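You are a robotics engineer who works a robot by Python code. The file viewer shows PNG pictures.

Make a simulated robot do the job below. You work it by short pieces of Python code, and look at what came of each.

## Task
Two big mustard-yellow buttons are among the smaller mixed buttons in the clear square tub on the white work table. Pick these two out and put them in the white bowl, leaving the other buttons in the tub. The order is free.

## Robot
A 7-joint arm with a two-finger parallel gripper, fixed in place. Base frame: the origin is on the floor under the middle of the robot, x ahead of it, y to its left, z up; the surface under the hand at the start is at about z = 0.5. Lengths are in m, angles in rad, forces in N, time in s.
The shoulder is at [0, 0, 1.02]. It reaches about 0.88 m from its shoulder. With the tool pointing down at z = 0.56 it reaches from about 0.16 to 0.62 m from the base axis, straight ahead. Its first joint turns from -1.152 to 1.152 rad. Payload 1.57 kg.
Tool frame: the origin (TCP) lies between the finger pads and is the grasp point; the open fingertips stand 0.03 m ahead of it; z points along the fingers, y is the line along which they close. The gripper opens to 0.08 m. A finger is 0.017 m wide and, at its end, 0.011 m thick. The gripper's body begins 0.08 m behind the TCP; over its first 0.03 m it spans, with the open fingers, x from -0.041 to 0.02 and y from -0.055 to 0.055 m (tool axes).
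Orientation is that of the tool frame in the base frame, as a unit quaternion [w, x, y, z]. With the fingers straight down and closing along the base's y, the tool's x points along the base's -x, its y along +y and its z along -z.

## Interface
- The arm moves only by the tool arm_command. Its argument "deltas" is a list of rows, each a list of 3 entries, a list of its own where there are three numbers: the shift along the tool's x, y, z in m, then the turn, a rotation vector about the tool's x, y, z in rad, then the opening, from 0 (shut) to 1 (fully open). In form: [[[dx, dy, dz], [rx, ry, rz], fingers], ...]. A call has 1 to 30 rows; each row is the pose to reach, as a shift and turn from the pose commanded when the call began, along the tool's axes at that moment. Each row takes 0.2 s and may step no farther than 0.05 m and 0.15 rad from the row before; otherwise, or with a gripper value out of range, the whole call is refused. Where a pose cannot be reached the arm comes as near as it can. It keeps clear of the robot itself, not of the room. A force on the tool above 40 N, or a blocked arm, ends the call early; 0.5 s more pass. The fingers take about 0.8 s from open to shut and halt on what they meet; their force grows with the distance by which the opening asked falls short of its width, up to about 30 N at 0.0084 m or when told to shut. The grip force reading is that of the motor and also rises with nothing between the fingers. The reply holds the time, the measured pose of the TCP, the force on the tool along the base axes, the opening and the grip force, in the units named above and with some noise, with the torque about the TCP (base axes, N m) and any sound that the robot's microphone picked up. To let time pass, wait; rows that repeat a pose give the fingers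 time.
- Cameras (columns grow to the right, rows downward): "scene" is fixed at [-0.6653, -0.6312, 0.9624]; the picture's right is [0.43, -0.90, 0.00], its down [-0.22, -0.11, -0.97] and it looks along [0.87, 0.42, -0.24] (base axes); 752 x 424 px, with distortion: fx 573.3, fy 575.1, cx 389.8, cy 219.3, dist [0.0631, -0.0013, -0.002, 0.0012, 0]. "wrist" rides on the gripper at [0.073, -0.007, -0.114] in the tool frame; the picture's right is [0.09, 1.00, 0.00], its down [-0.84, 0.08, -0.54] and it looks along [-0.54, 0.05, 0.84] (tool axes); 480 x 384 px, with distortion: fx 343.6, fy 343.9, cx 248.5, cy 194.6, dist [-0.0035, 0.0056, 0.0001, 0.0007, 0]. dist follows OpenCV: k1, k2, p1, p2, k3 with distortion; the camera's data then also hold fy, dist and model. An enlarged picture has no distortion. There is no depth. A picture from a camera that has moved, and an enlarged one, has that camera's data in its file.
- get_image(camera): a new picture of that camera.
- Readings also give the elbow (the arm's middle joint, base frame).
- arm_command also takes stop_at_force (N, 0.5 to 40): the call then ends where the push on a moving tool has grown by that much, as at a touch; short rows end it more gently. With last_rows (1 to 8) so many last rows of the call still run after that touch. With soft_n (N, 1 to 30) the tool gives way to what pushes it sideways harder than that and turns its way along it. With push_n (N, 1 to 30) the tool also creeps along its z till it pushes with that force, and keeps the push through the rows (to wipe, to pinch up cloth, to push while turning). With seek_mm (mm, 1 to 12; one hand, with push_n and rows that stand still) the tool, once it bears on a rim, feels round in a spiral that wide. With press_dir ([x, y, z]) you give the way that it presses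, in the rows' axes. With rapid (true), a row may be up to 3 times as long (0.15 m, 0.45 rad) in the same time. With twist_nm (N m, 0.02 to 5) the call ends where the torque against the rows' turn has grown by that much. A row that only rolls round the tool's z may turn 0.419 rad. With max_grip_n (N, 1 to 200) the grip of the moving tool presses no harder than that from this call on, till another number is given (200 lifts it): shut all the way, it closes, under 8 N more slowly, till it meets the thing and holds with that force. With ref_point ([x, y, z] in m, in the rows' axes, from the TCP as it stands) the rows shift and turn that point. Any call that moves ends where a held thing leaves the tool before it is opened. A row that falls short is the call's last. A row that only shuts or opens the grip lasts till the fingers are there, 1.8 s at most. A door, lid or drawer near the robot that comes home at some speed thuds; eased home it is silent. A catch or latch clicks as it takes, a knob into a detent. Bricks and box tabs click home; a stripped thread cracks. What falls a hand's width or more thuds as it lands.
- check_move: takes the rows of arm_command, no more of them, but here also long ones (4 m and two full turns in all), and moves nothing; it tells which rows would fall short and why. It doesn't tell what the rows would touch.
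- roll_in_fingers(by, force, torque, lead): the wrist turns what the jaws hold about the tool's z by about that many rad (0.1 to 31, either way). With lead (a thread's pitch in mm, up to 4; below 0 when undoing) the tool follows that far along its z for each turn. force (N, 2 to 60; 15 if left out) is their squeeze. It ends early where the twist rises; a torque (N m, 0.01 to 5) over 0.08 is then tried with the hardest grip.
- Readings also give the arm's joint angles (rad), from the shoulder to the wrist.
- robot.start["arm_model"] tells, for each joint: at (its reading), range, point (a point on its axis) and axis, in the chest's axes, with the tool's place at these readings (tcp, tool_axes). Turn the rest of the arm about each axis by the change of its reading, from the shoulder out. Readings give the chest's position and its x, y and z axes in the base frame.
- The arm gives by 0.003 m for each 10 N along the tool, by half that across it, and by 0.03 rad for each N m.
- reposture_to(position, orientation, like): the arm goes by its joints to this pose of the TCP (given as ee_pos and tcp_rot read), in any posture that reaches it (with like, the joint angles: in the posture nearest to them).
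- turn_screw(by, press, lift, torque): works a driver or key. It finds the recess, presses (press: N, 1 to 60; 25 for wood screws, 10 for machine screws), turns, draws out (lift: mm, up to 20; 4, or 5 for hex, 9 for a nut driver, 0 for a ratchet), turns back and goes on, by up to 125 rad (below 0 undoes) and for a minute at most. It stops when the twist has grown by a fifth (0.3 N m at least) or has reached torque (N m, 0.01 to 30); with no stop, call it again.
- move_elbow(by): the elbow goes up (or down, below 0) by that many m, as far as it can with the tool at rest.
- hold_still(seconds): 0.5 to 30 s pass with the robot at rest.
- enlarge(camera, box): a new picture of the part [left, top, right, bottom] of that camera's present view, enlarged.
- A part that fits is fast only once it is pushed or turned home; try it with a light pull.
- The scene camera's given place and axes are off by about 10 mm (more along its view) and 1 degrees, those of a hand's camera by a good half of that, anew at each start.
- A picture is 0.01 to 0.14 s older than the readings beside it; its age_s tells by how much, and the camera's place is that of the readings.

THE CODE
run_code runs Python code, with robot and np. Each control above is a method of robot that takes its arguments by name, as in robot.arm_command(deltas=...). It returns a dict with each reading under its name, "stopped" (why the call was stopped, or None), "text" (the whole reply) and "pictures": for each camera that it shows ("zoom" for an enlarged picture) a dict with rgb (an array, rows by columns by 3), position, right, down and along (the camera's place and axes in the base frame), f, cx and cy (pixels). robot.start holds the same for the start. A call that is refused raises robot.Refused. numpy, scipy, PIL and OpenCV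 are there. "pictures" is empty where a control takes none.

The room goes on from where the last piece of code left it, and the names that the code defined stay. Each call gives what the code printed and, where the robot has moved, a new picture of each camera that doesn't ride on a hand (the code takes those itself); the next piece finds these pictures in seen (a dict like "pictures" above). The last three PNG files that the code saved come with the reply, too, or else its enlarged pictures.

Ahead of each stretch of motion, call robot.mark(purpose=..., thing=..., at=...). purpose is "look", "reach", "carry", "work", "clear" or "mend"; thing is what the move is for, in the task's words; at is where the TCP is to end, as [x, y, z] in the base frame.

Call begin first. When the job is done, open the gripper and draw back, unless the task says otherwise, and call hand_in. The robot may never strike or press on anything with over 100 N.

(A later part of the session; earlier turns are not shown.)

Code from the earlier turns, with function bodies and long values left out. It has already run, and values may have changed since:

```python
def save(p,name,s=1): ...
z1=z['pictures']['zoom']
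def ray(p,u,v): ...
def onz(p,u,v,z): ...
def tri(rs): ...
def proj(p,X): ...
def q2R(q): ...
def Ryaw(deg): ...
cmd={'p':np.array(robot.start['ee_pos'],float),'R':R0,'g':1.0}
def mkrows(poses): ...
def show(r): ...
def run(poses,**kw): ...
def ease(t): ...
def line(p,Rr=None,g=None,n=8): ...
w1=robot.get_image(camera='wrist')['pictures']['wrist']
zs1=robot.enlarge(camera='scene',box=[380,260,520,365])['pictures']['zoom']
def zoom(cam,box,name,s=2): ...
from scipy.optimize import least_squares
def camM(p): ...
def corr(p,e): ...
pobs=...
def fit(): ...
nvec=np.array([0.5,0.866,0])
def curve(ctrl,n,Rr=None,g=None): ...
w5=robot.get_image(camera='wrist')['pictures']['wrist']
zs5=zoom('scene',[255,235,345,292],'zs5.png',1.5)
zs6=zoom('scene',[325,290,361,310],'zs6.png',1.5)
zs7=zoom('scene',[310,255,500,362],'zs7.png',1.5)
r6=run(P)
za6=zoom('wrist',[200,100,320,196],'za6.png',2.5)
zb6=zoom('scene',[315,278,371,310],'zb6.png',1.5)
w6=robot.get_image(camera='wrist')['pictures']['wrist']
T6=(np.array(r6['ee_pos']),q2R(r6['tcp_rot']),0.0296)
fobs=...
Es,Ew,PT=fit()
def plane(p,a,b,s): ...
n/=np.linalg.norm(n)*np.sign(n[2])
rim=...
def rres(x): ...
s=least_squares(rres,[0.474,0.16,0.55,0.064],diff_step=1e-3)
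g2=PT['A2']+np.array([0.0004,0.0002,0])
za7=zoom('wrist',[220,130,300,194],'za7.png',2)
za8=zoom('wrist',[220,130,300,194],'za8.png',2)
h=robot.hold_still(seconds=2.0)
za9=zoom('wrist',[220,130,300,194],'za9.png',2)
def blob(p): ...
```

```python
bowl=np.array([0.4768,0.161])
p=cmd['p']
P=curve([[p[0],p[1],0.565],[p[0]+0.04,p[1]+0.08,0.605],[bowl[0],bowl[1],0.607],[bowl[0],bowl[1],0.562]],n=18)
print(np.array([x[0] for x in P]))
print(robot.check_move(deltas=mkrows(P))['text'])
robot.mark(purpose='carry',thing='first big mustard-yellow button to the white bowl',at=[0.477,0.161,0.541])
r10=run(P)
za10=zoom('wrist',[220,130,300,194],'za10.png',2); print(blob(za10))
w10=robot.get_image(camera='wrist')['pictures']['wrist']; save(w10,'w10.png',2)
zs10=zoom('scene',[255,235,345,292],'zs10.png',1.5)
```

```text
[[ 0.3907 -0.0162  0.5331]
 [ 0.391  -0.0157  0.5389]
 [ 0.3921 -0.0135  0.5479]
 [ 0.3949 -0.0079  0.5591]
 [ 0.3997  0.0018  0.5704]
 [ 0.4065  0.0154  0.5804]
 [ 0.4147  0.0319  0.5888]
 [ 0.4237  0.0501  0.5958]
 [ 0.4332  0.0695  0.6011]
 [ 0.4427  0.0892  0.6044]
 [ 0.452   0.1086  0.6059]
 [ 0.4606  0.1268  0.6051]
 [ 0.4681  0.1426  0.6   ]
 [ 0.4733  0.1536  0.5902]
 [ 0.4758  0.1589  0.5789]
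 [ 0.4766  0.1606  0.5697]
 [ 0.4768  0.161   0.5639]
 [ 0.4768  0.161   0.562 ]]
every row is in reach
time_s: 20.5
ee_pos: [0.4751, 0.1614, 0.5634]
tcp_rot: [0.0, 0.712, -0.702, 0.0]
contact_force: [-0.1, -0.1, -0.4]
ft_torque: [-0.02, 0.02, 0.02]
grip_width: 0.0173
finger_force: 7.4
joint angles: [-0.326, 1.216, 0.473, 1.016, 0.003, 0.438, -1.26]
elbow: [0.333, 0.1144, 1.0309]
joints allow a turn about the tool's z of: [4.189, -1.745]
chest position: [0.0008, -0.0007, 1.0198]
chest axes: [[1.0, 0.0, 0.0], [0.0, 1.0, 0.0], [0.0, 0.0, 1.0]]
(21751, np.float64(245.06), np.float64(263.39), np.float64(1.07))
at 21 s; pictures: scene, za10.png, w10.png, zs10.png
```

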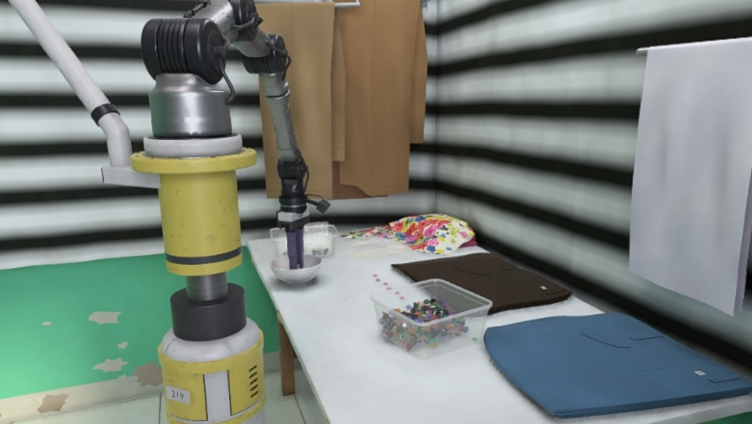

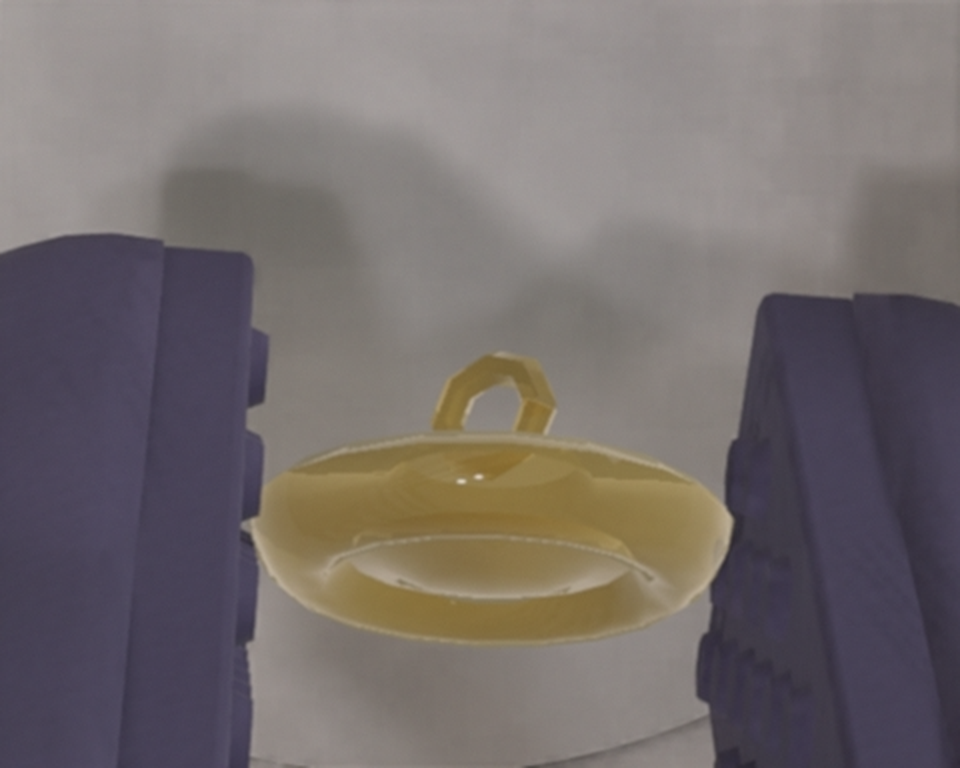

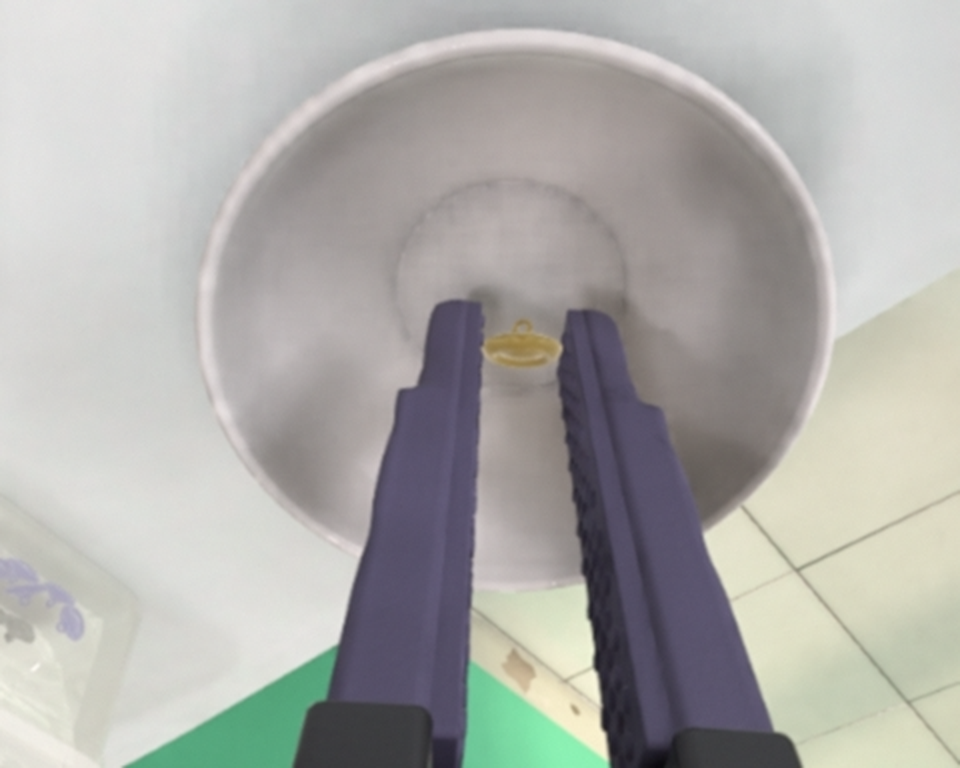

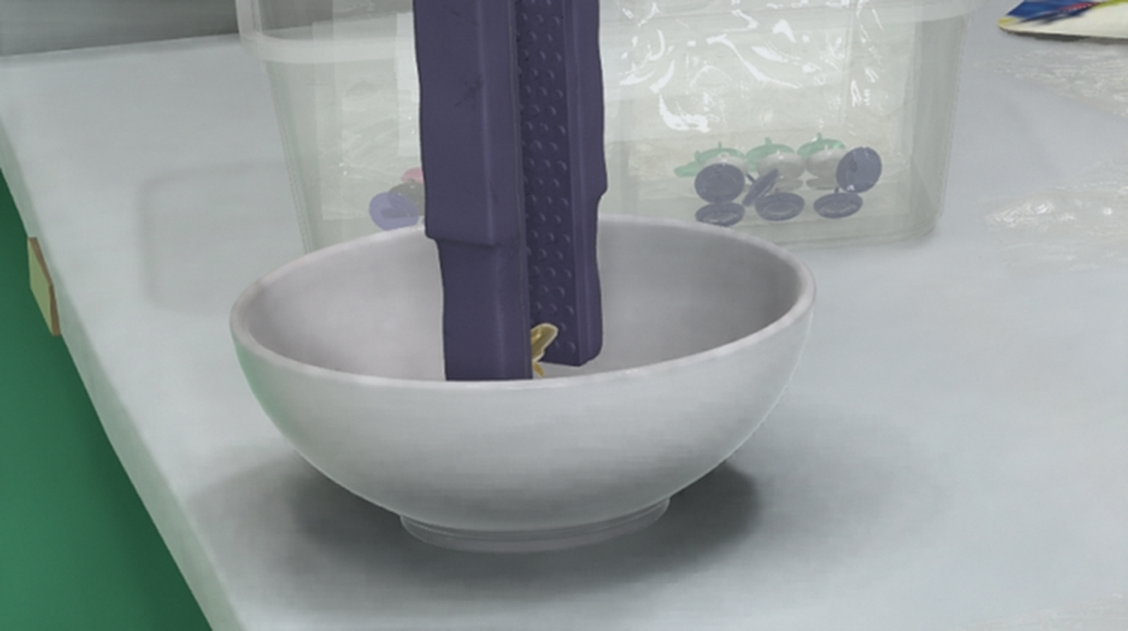

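```python
c10=corr(w10,Ew)
rim.append((c10,2,[(195,315),(520,28),(836,300),(300,105),(750,118),(250,477),(790,457),(520,590)]))
s=least_squares(rres,[0.476,0.161,0.55,0.064],diff_step=1e-3);print('bowl',s.x,np.abs(s.fun).max())
def circ(P):
    P=np.array(P)[:,:2]; x=np.linalg.lstsq(np.c_[2*P,np.ones(len(P))],(P**2).sum(1),rcond=None)[0]; return x[:2],np.sqrt(x[2]+x[:2]@x[:2])
print('rim',circ([onz(c10,u/2,v/2,s.x[2]) for u,v in rim[-1][2]]))
for zf in (0.505,0.508,0.511,0.514):
    print(zf,circ([onz(c10,u/2,v/2,zf) for u,v in [(396,285),(510,179),(627,280),(430,210),(595,213),(520,394),(408,338)]]))
```

```text
bowl [0.4771 0.1617 0.5501 0.0646] 0.0015477979908333826
rim (array([0.477, 0.162]), np.float64(0.06437831304809155))
0.505 (array([0.4765, 0.1645]), np.float64(0.030585546970978483))
0.508 (array([0.4767, 0.1631]), np.float64(0.030028677481740818))
0.511 (array([0.4769, 0.1617]), np.float64(0.02947180799250161))
0.514 (array([0.4771, 0.1603]), np.float64(0.028914938503264615))
at 21 s; pictures: none, as the robot has not moved
```

```python
robot.mark(purpose='carry',thing='first big mustard-yellow button to the white bowl',at=[0.478,0.170,0.5415])
r11=run(line([0.478,0.170,0.5415],n=4),stop_at_force=4)
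robot.mark(purpose='clear',thing='first big mustard-yellow button',at=[0.478,0.170,0.5415])
r12=run([(cmd['p'],cmd['R'],0.36)])
za12=zoom('wrist',[180,100,340,228],'za12.png',2)
```

```text
time_s: 21.9
ee_pos: [0.4777, 0.1699, 0.5418]
tcp_rot: [0.0, 0.712, -0.702, 0.0]
contact_force: [1.6, 0.0, -0.3]
ft_torque: [0.02, -0.04, 0.02]
grip_width: 0.0173
finger_force: 7.4
joint angles: [-0.342, 1.29, 0.45, 0.953, 0.002, 0.45, -1.246]
elbow: [0.3331, 0.1186, 1.0132]
joints allow a turn about the tool's z of: [4.189, -1.745]
chest position: [0.0008, -0.0007, 1.0198]
chest axes: [[1.0, 0.0, 0.0], [0.0, 1.0, 0.0], [0.0, 0.0, 1.0]]
time_s: 22.2
ee_pos: [0.4778, 0.1699, 0.5418]
tcp_rot: [0.0, 0.712, -0.702, 0.0]
contact_force: [-0.1, 0.1, -0.6]
mean force: [0.51, 0.03, -0.48]
ft_torque: [-0.01, 0.01, 0.0]
grip_width: 0.0284
finger_force: 0.0
joint angles: [-0.342, 1.29, 0.45, 0.953, 0.002, 0.45, -1.246]
elbow: [0.3331, 0.1186, 1.0132]
joints allow a turn about the tool's z of: [4.189, -1.745]
chest position: [0.0008, -0.0007, 1.0198]
chest axes: [[1.0, 0.0, 0.0], [0.0, 1.0, 0.0], [0.0, 0.0, 1.0]]
at 22 s; pictures: scene, za12.png
```

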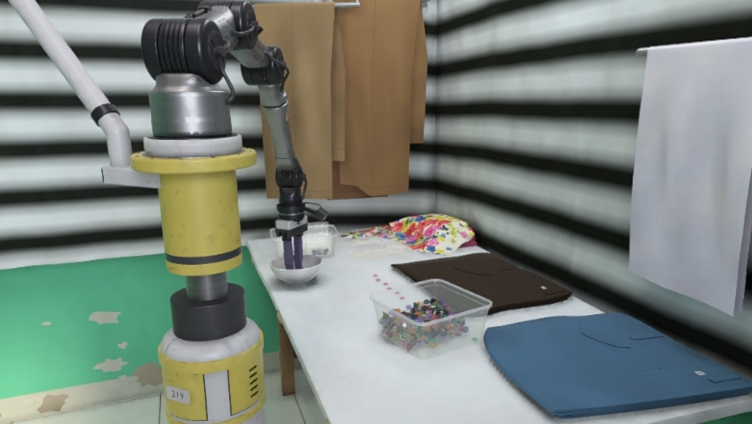

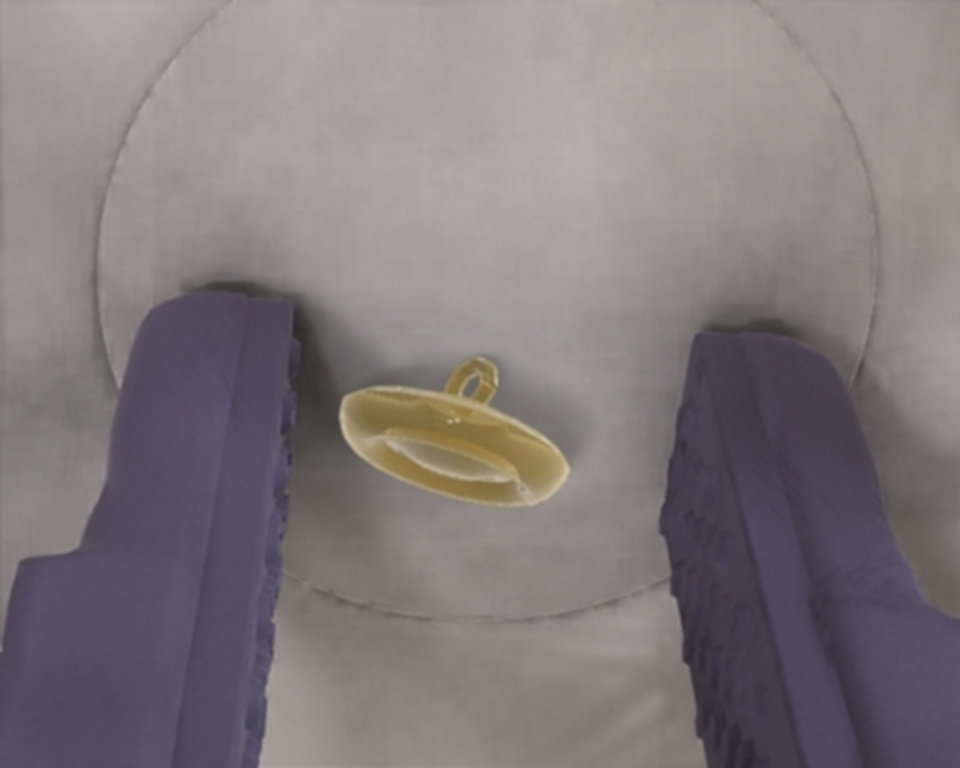

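```python
cs=corr(zs1,Es); cw=corr(w1,Ew)
for zr in (0.57,0.575,0.58):
    print(zr,[round(onz(cs,u/1.5,v/1.5,zr)@nvec,4) for u,v in ((500,355),(750,280))],[round(onz(cw,u/2,v/2,zr)@nvec,4) for u,v in ((400,72),(900,132))])
print([onz(corr(z1,Es),u,v,0.576) for u,v in ((115,127),(322,243),(604,157),(378,60))])
gB=PT['B'].copy()
p=cmd['p']; dv=np.array([gB[0]-p[0],gB[1]-p[1]]); dv/=np.linalg.norm(dv)
P=curve([[p[0],p[1],0.575],[p[0],p[1],0.625],[*(p[:2]+0.12*dv),0.638],[*(gB[:2]-0.10*dv),0.64],[gB[0],gB[1],0.635],[gB[0],gB[1],0.59],[gB[0],gB[1],0.548]],n=22,Rr=Ryaw(60),g=0.375)
print(np.array([x[0] for x in P]))
ck=robot.check_move(deltas=mkrows(P))['text']; print(ck)
robot.mark(purpose='reach',thing='second big mustard-yellow button',at=[float(gB[0]),float(gB[1]),0.533])
r13=run(P)
za13=zoom('wrist',[170,70,370,230],'za13.png',2.5)
zb13=zoom('scene',[415,322,485,362],'zb13.png',1.5)
```

```text
0.57 [np.float64(-0.1433), np.float64(-0.1433)] [np.float64(-0.1589), np.float64(-0.1562)]
0.575 [np.float64(-0.1524), np.float64(-0.1525)] [np.float64(-0.1597), np.float64(-0.157)]
0.58 [np.float64(-0.1616), np.float64(-0.1616)] [np.float64(-0.1605), np.float64(-0.1579)]
[array([ 0.2719, -0.1469,  0.576 ]), array([ 0.1841, -0.2891,  0.576 ]), array([ 0.3276, -0.371 ,  0.576 ]), array([ 0.4145, -0.2275,  0.576 ])]
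[[ 0.478   0.17    0.5448]
 [ 0.478   0.17    0.5547]
 [ 0.478   0.17    0.571 ]
 [ 0.478   0.17    0.5933]
 [ 0.4734  0.1608  0.6175]
 [ 0.4598  0.1332  0.6287]
 [ 0.4435  0.1     0.6332]
 [ 0.4254  0.0634  0.6357]
 [ 0.4061  0.0243  0.6373]
 [ 0.386  -0.0165  0.6384]
 [ 0.3655 -0.0581  0.6389]
 [ 0.3449 -0.0998  0.6392]
 [ 0.3248 -0.1406  0.6393]
 [ 0.3055 -0.1797  0.6391]
 [ 0.2874 -0.2164  0.6384]
 [ 0.2709 -0.2497  0.6364]
 [ 0.2573 -0.2773  0.6259]
 [ 0.2546 -0.2829  0.5998]
 [ 0.2546 -0.2829  0.5775]
 [ 0.2546 -0.2829  0.5612]
 [ 0.2546 -0.2829  0.5513]
 [ 0.2546 -0.2829  0.548 ]]
every row is in reach
time_s: 27.2
ee_pos: [0.2529, -0.2825, 0.549]
tcp_rot: [0.0, -0.498, 0.867, 0.0]
contact_force: [-1.1, -0.3, 0.6]
ft_torque: [0.05, -0.03, -0.01]
grip_width: 0.0284
finger_force: 0.0
joint angles: [0.84, 1.012, 0.733, 1.332, -0.01, 0.066, -1.873]
elbow: [0.2221, -0.2482, 1.0556]
joints allow a turn about the tool's z of: [6.283, -3.84]
chest position: [0.0008, -0.0007, 1.0198]
chest axes: [[1.0, 0.0, 0.0], [0.0, 1.0, 0.0], [0.0, 0.0, 1.0]]
at 27 s; pictures: scene, za13.png, zb13.png
```

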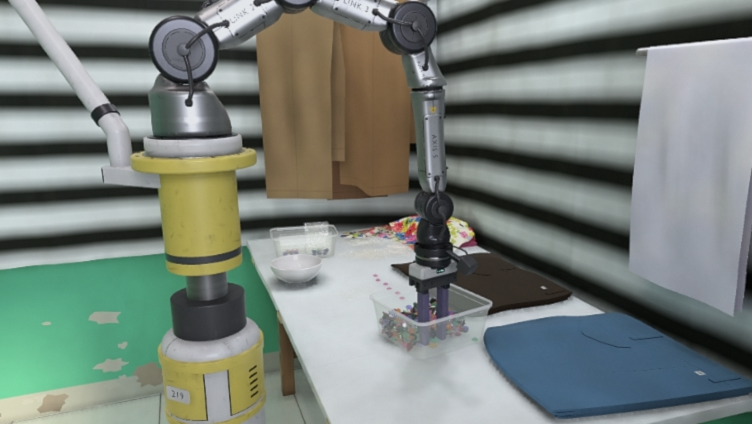

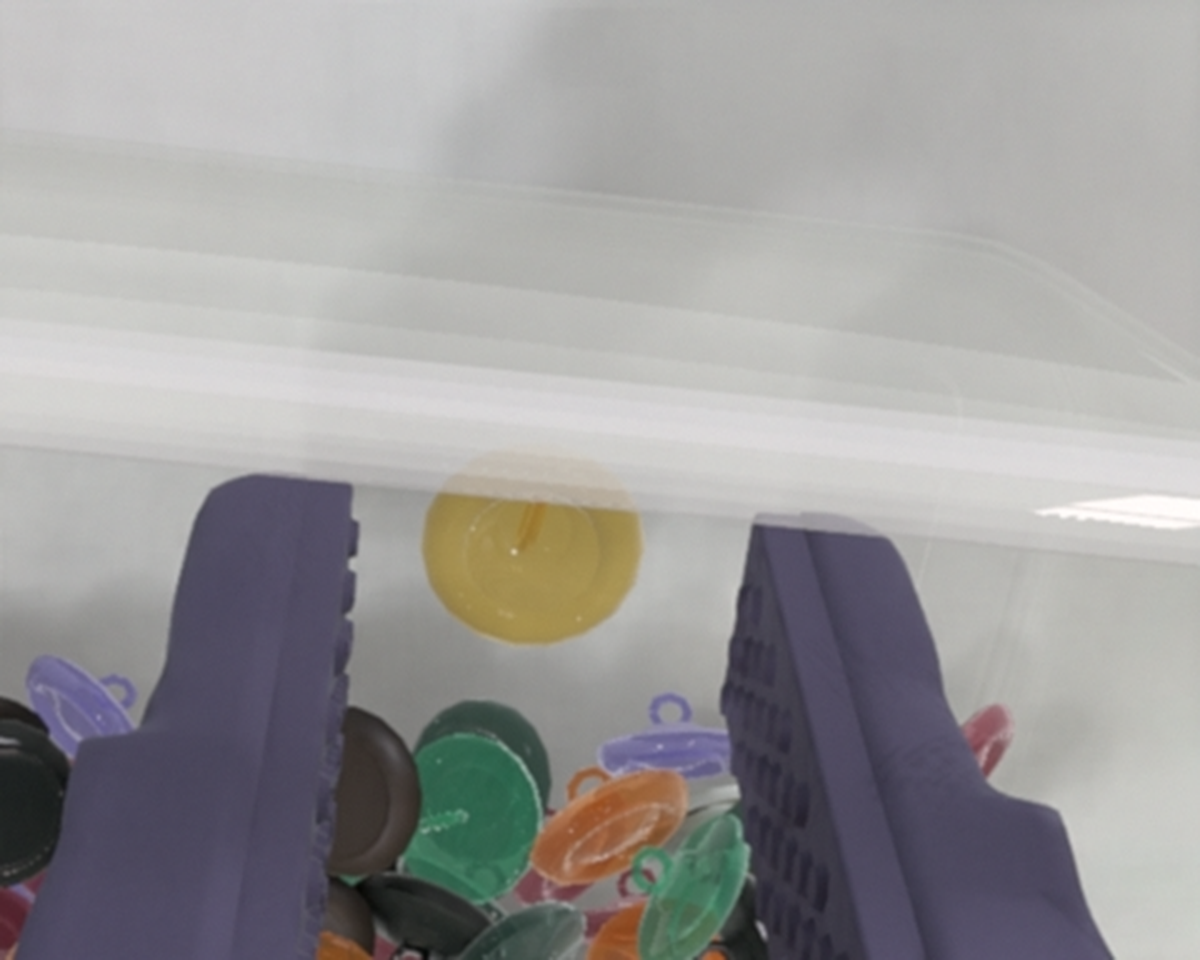

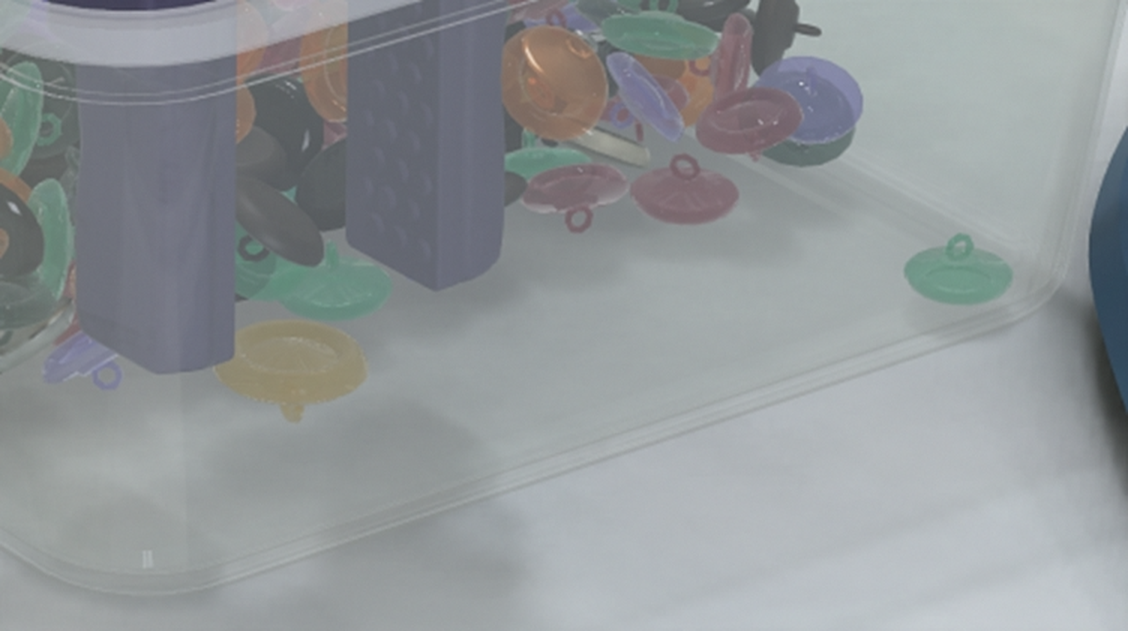

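```python
T13=(np.array(r13['ee_pos']),q2R(r13['tcp_rot']))
Bn=onz(corr(za13,Ew),533/2.5,546/2.5,0.5094); print(Bn,T13[1].inv().apply(Bn-T13[0]))
gB=np.array([Bn[0]+0.001,Bn[1],0.5323])
robot.mark(purpose='reach',thing='second big mustard-yellow button',at=[float(x) for x in gB])
r14=run(line(gB,n=3),stop_at_force=4)
if not r14['stopped']:
    r15=run([(cmd['p'],cmd['R'],0.0)],max_grip_n=6)
za15=zoom('wrist',[220,130,300,194],'za15.png',2)
zb15=zoom('scene',[415,322,485,362],'zb15.png',1.5)
```

```text
[ 0.2532 -0.2826  0.5094] [-0.     -0.0003  0.0396]
time_s: 28.3
ee_pos: [0.2542, -0.2836, 0.5325]
tcp_rot: [0.0, -0.5, 0.866, 0.001]
contact_force: [-0.7, -0.3, 2.6]
ft_torque: [-0.01, -0.02, 0.0]
grip_width: 0.0282
finger_force: 0.0
joint angles: [0.84, 1.059, 0.73, 1.295, -0.014, 0.059, -1.873]
elbow: [0.2242, -0.2524, 1.0425]
joints allow a turn about the tool's z of: [6.283, -3.84]
chest position: [0.0008, -0.0007, 1.0198]
chest axes: [[1.0, 0.0, 0.0], [0.0, 1.0, 0.0], [0.0, 0.0, 1.0]]
time_s: 29.6
ee_pos: [0.2522, -0.2833, 0.5339]
tcp_rot: [0.0, -0.5, 0.866, 0.0]
contact_force: [0.0, -0.5, 2.8]
mean force: [-0.09, 0.44, 2.84]
ft_torque: [0.06, 0.04, 0.02]
grip_width: 0.0165
finger_force: 8.0
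joint angles: [0.841, 1.058, 0.731, 1.299, -0.005, 0.052, -1.885]
elbow: [0.2223, -0.2487, 1.041]
joints allow a turn about the tool's z of: [6.283, -3.84]
chest position: [0.0008, -0.0007, 1.0198]
chest axes: [[1.0, 0.0, 0.0], [0.0, 1.0, 0.0], [0.0, 0.0, 1.0]]
at 30 s; pictures: scene, za15.png, zb15.png
```

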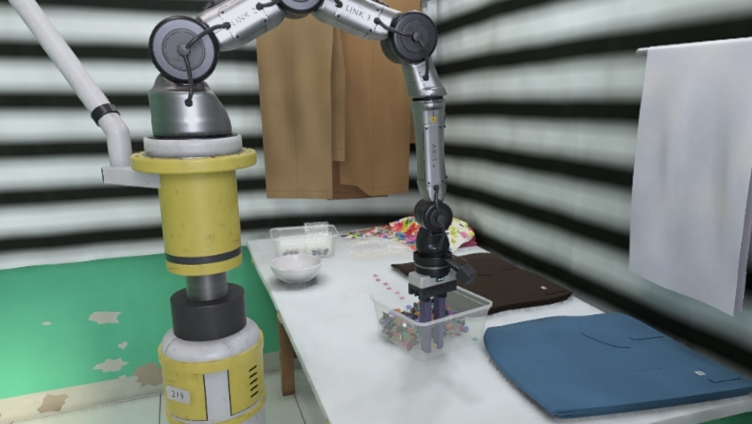

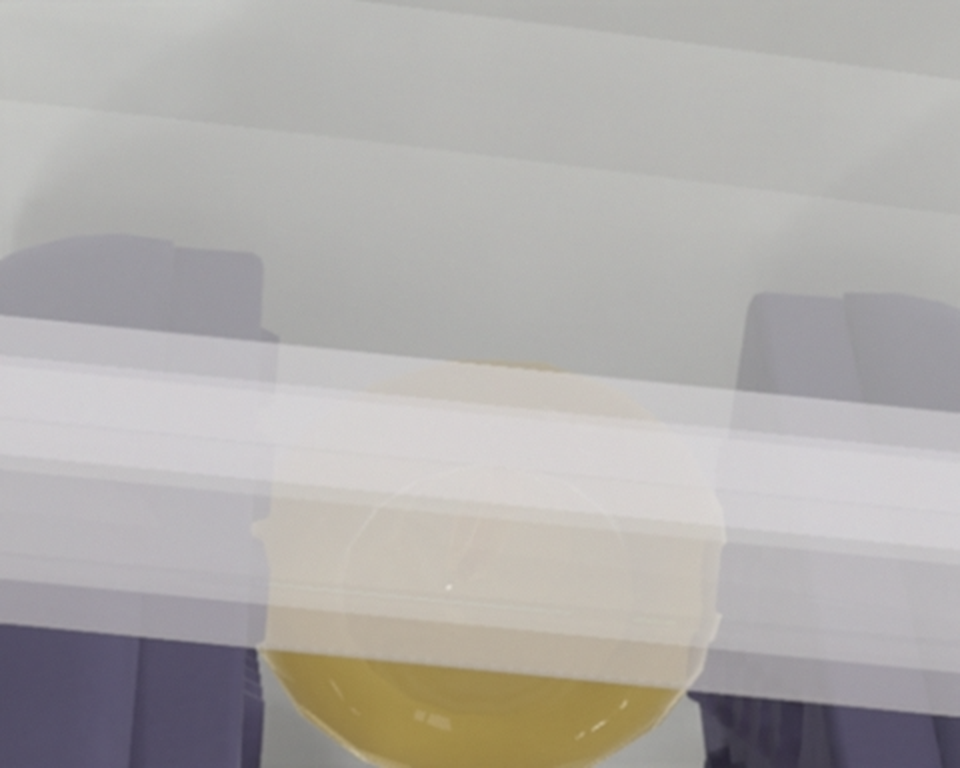

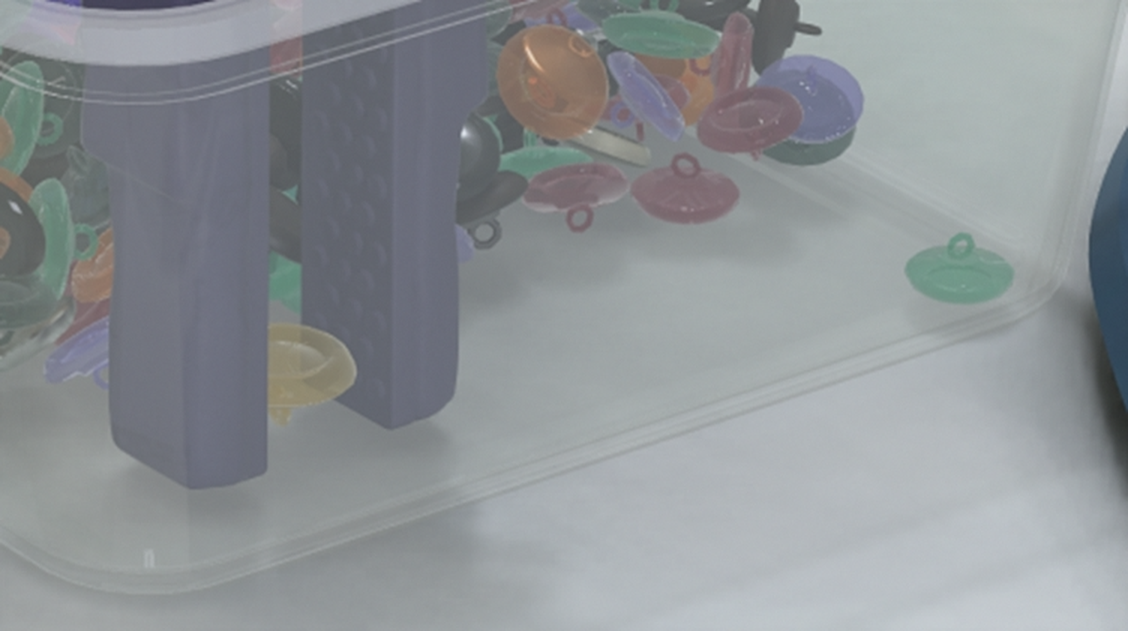

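```python
robot.mark(purpose='carry',thing='second big mustard-yellow button to the white bowl',at=[0.472,0.150,0.543])
p=cmd['p']
r16=run(line([p[0],p[1],0.585],n=6))
za16=zoom('wrist',[220,130,300,194],'za16.png',2); print(blob(za16))
zb16=zoom('scene',[410,300,460,328],'zb16.png',1.5)
za17=zoom('wrist',[220,130,300,194],'za17.png',2); print(blob(za17))
```

```text
time_s: 31.1
ee_pos: [0.2526, -0.2836, 0.5853]
tcp_rot: [-0.001, -0.5, 0.866, 0.0]
contact_force: [0.0, 0.1, -0.3]
ft_torque: [-0.02, 0.0, 0.0]
grip_width: 0.0165
finger_force: 7.4
joint angles: [0.845, 0.901, 0.742, 1.417, -0.003, 0.08, -1.888]
elbow: [0.218, -0.2452, 1.0923]
joints allow a turn about the tool's z of: [6.283, -3.84]
chest position: [0.0008, -0.0007, 1.0198]
chest axes: [[1.0, 0.0, 0.0], [0.0, 1.0, 0.0], [0.0, 0.0, 1.0]]
(38964, np.float64(244.49), np.float64(284.61), np.float64(-3.44))
(39008, np.float64(244.49), np.float64(284.62), np.float64(-3.47))
at 31 s; pictures: scene, za16.png, zb16.png, za17.png
```

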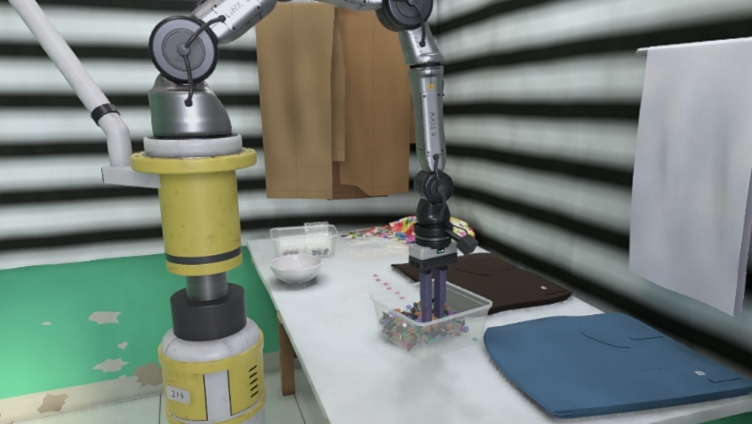

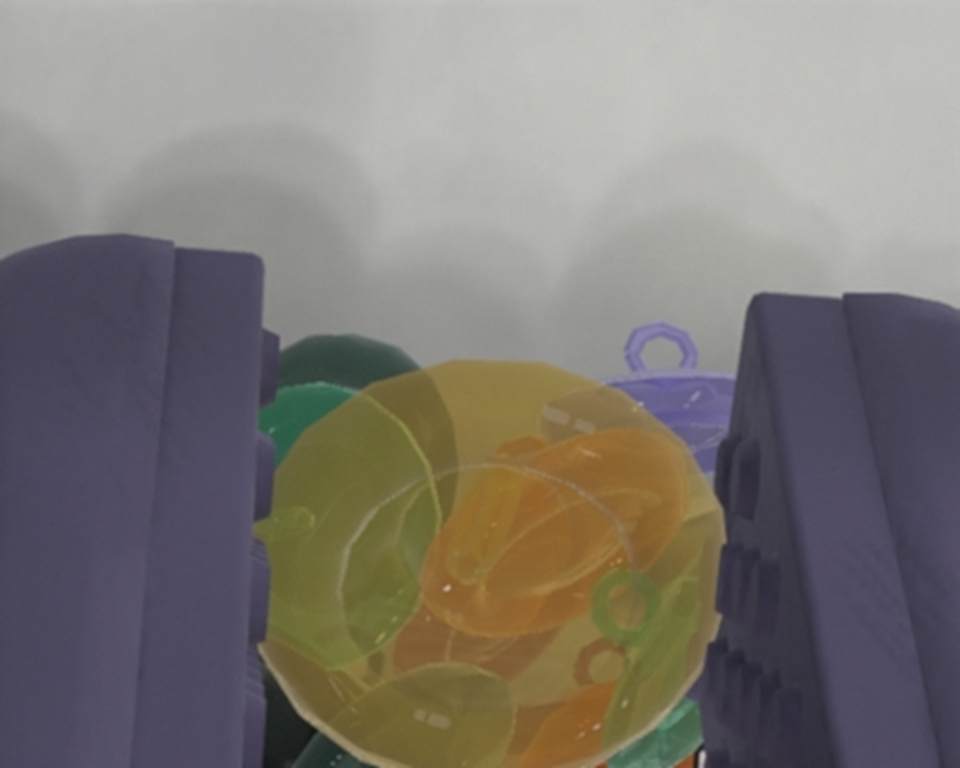

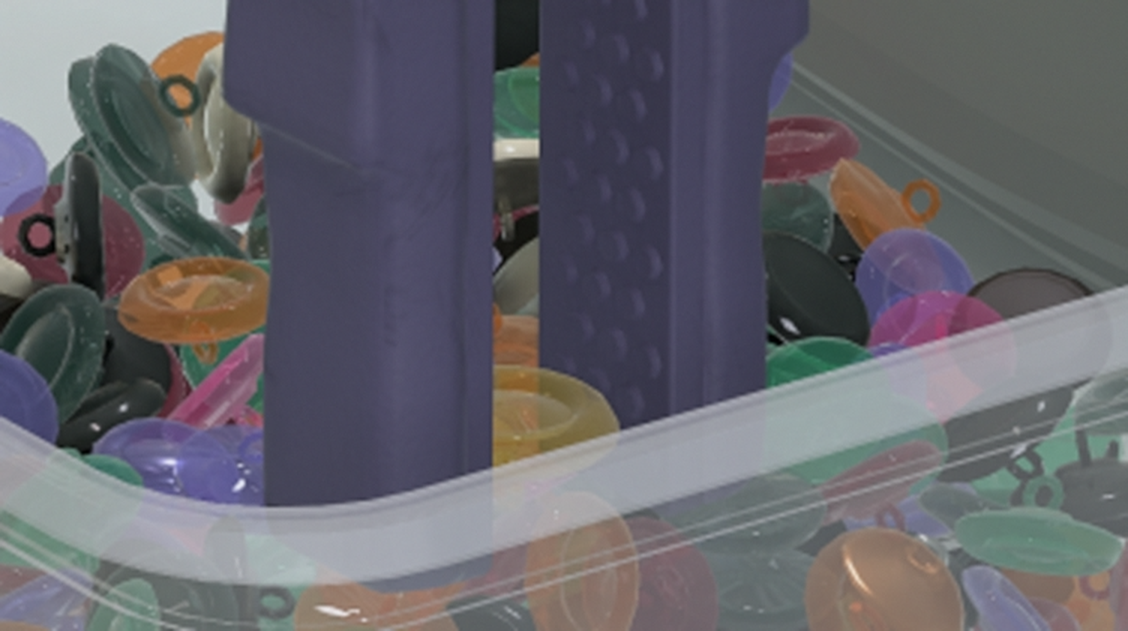

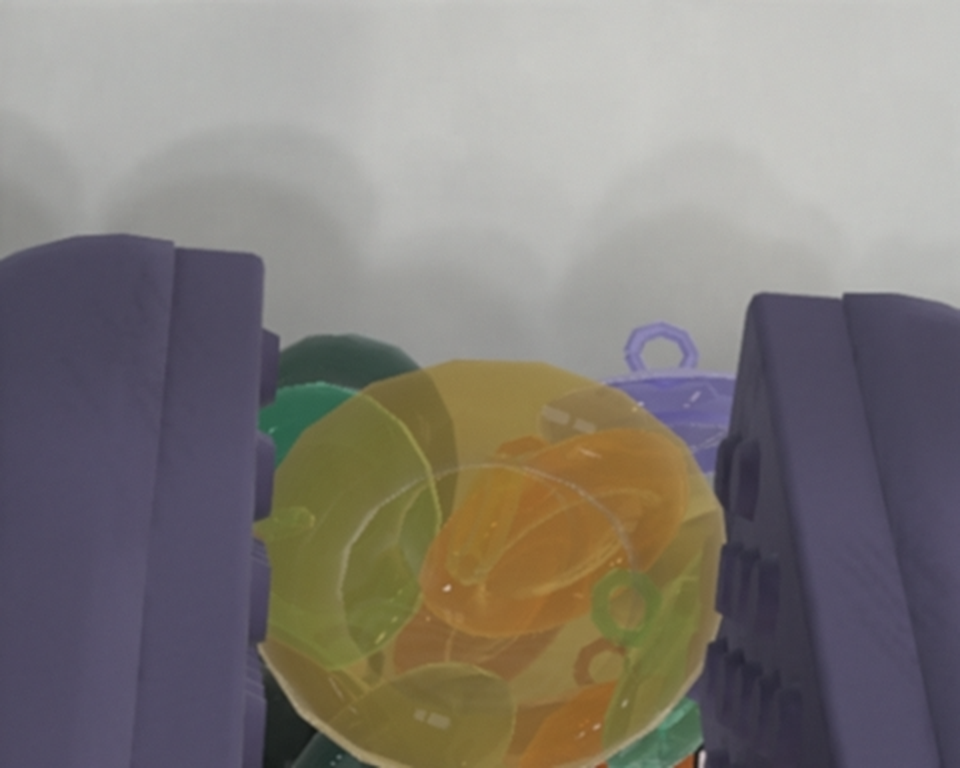

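```python
tb=np.array([0.472,0.150]); p=cmd['p']; dv=tb-p[:2]; dv/=np.linalg.norm(dv)
P=curve([[p[0],p[1],0.615],[*(p[:2]+0.08*dv),0.634],[*(p[:2]+0.2*dv),0.632],[*(tb-0.08*dv),0.612],[tb[0],tb[1],0.606],[tb[0],tb[1],0.562]],n=30)
print(np.array([x[0] for x in P]))
print(robot.check_move(deltas=mkrows(P))['text'])
robot.mark(purpose='carry',thing='second big mustard-yellow button to the white bowl',at=[0.472,0.150,0.542])
r18=run(P)
za18=zoom('wrist',[180,80,340,208],'za18.png',2)
w18=robot.get_image(camera='wrist')['pictures']['wrist']; save(w18,'w18.png',2)
```

```text
[[ 0.2542 -0.2826  0.5865]
 [ 0.2543 -0.2823  0.5908]
 [ 0.2551 -0.2807  0.5979]
 [ 0.2573 -0.2763  0.6066]
 [ 0.2616 -0.2679  0.6151]
 [ 0.2678 -0.2555  0.6217]
 [ 0.2755 -0.2403  0.6261]
 [ 0.2843 -0.2228  0.6294]
 [ 0.2941 -0.2034  0.6317]
 [ 0.3047 -0.1823  0.6329]
 [ 0.3159 -0.16    0.633 ]
 [ 0.3277 -0.1366  0.6323]
 [ 0.3399 -0.1123  0.631 ]
 [ 0.3524 -0.0876  0.6292]
 [ 0.3649 -0.0626  0.6271]
 [ 0.3775 -0.0376  0.6246]
 [ 0.39   -0.0129  0.622 ]
 [ 0.4021  0.0112  0.6194]
 [ 0.4139  0.0345  0.6169]
 [ 0.4251  0.0568  0.6146]
 [ 0.4356  0.0777  0.6124]
 [ 0.4454  0.0972  0.6105]
 [ 0.4543  0.1149  0.6089]
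 [ 0.462   0.1302  0.6048]
 [ 0.4675  0.1411  0.5958]
 [ 0.4704  0.1468  0.5848]
 [ 0.4715  0.1491  0.5751]
 [ 0.4719  0.1498  0.5679]
 [ 0.472   0.15    0.5635]
 [ 0.472   0.15    0.562 ]]
every row is in reach
time_s: 37.5
ee_pos: [0.4709, 0.1513, 0.5619]
tcp_rot: [-0.001, -0.5, 0.866, 0.0]
contact_force: [0.6, 0.9, -0.2]
ft_torque: [-0.02, -0.01, 0.0]
grip_width: 0.0165
finger_force: 7.5
joint angles: [-0.311, 1.19, 0.504, 1.031, -0.002, 0.415, -0.735]
elbow: [0.3364, 0.109, 1.0348]
joints allow a turn about the tool's z of: [3.665, -2.269]
chest position: [0.0008, -0.0007, 1.0198]
chest axes: [[1.0, 0.0, 0.0], [0.0, 1.0, 0.0], [0.0, 0.0, 1.0]]
at 38 s; pictures: scene, za18.png, w18.png
```

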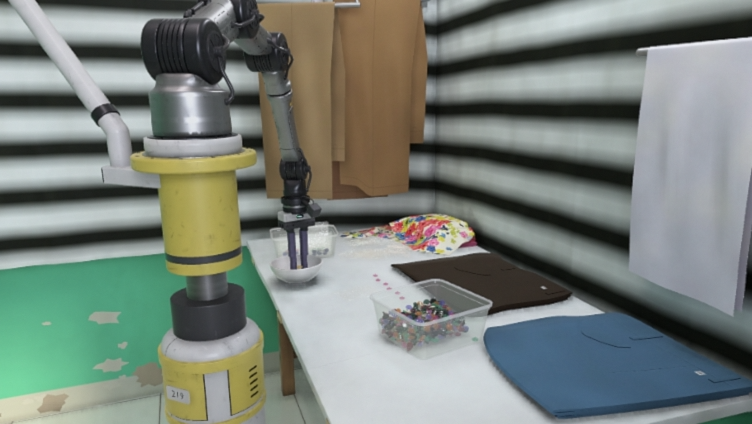

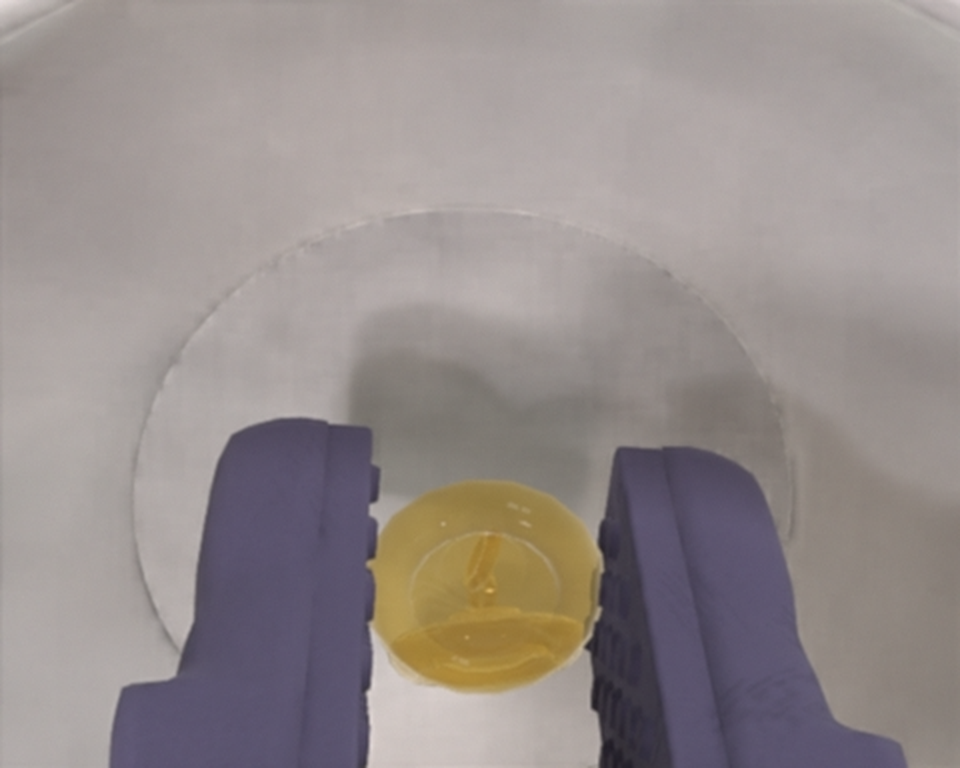

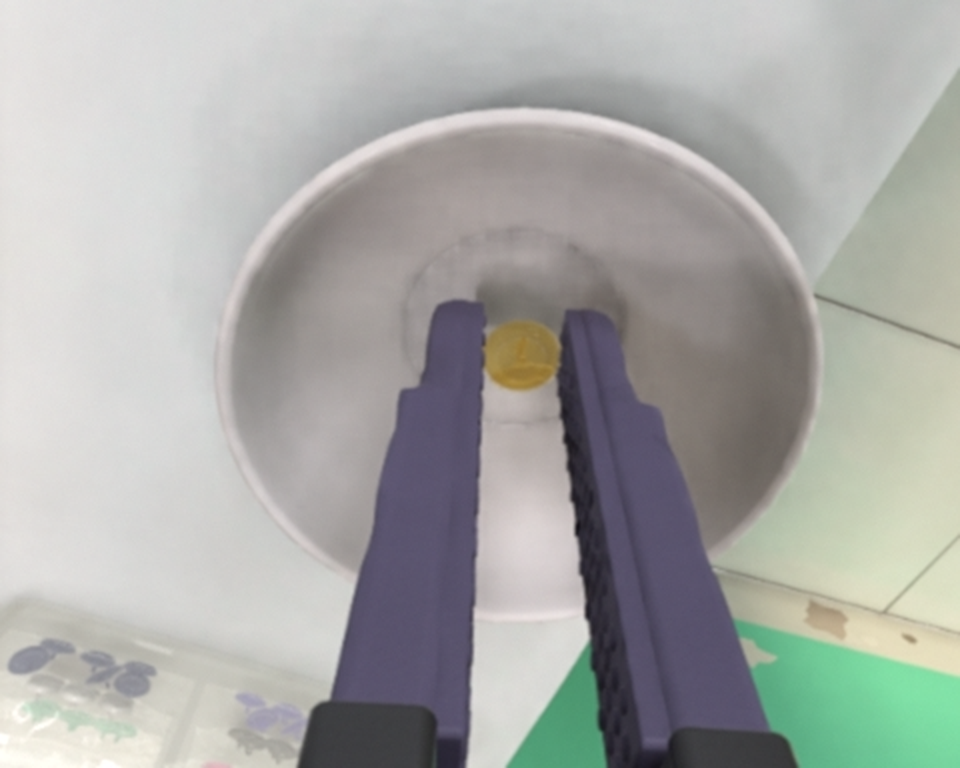

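```python
f1=onz(corr(za18,Ew),480/2,650/2,0.517); print('first',f1, cmd['R'].inv().apply(f1-cmd['p']))
assert abs(cmd['R'].inv().apply(f1-cmd['p'])[0])>0.019
robot.mark(purpose='carry',thing='second big mustard-yellow button to the white bowl',at=[0.472,0.150,0.5422])
r19=run(line([0.472,0.150,0.5422],n=4),stop_at_force=4)
robot.mark(purpose='clear',thing='second big mustard-yellow button',at=[0.472,0.150,0.67])
r20=run([(cmd['p'],cmd['R'],0.33)])
za20=zoom('wrist',[180,110,340,238],'za20.png',2)
p=cmd['p']
P=line([p[0],p[1],0.67],n=8)
P=[(q,Rr,0.33+0.67*float(np.clip((q[2]-0.58)/0.085,0,1))) for q,Rr,g in P]
r21=run(P)
w21=zoom('wrist',[160,0,360,160],'w21.png',2)
zs21=zoom('scene',[255,215,515,365],'zs21.png',1.5)
```

```text
first [0.4774 0.1671 0.517 ] [-0.0175  0.0039  0.045 ]
Traceback (most recent call last):
  File "code24", line 3, in <module>
    assert abs(cmd['R'].inv().apply(f1-cmd['p'])[0])>0.019
           ^^^^^^^^^^^^^^^^^^^^^^^^^^^^^^^^^^^^^^^^^^^^^^^
AssertionError
at 38 s; pictures: none, as the robot has not moved
```

```python
tg=[0.4705,0.1474,0.543]
robot.mark(purpose='carry',thing='second big mustard-yellow button to the white bowl',at=tg)
r19=run(line(tg,n=4),stop_at_force=4)
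robot.mark(purpose='clear',thing='second big mustard-yellow button',at=[tg[0],tg[1],0.67])
r20=run([(cmd['p'],cmd['R'],0.31)])
za20=zoom('wrist',[180,110,340,238],'za20.png',2)
p=cmd['p']
P=line([p[0],p[1],0.67],n=8)
P=[(q,Rr,0.31+0.69*float(np.clip((q[2]-0.575)/0.09,0,1))) for q,Rr,g in P]
r21=run(P)
w21=zoom('wrist',[160,0,360,160],'w21.png',2)
zs21=zoom('scene',[255,215,515,365],'zs21.png',1.5)
```

```text
time_s: 38.8
ee_pos: [0.4699, 0.147, 0.544]
tcp_rot: [-0.001, -0.5, 0.866, 0.0]
contact_force: [-0.5, 0.2, -0.2]
ft_torque: [0.0, 0.03, -0.01]
grip_width: 0.0165
finger_force: 7.7
joint angles: [-0.304, 1.241, 0.503, 0.998, -0.002, 0.401, -0.742]
elbow: [0.3367, 0.1085, 1.0206]
joints allow a turn about the tool's z of: [3.665, -2.269]
chest position: [0.0008, -0.0007, 1.0198]
chest axes: [[1.0, 0.0, 0.0], [0.0, 1.0, 0.0], [0.0, 0.0, 1.0]]
time_s: 39.4
ee_pos: [0.4699, 0.147, 0.5439]
tcp_rot: [-0.001, -0.5, 0.866, 0.0]
contact_force: [-0.5, 0.4, -0.1]
mean force: [0.19, 0.06, 0.03]
ft_torque: [0.02, 0.0, 0.01]
grip_width: 0.0247
finger_force: 0.0
joint angles: [-0.304, 1.241, 0.503, 0.997, -0.002, 0.401, -0.742]
elbow: [0.3367, 0.1085, 1.0206]
joints allow a turn about the tool's z of: [3.665, -2.269]
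chest position: [0.0008, -0.0007, 1.0198]
chest axes: [[1.0, 0.0, 0.0], [0.0, 1.0, 0.0], [0.0, 0.0, 1.0]]
time_s: 41.3
ee_pos: [0.4698, 0.1487, 0.6706]
tcp_rot: [-0.003, -0.5, 0.866, -0.001]
contact_force: [-0.1, 0.6, 0.9]
ft_torque: [-0.01, -0.02, 0.01]
grip_width: 0.0797
finger_force: 0.0
joint angles: [-0.307, 0.897, 0.525, 1.23, -0.005, 0.492, -0.735]
elbow: [0.3174, 0.0993, 1.1362]
joints allow a turn about the tool's z of: [3.665, -2.269]
chest position: [0.0008, -0.0007, 1.0198]
chest axes: [[1.0, 0.0, 0.0], [0.0, 1.0, 0.0], [0.0, 0.0, 1.0]]
at 41 s; pictures: scene, za20.png, w21.png, zs21.png
```

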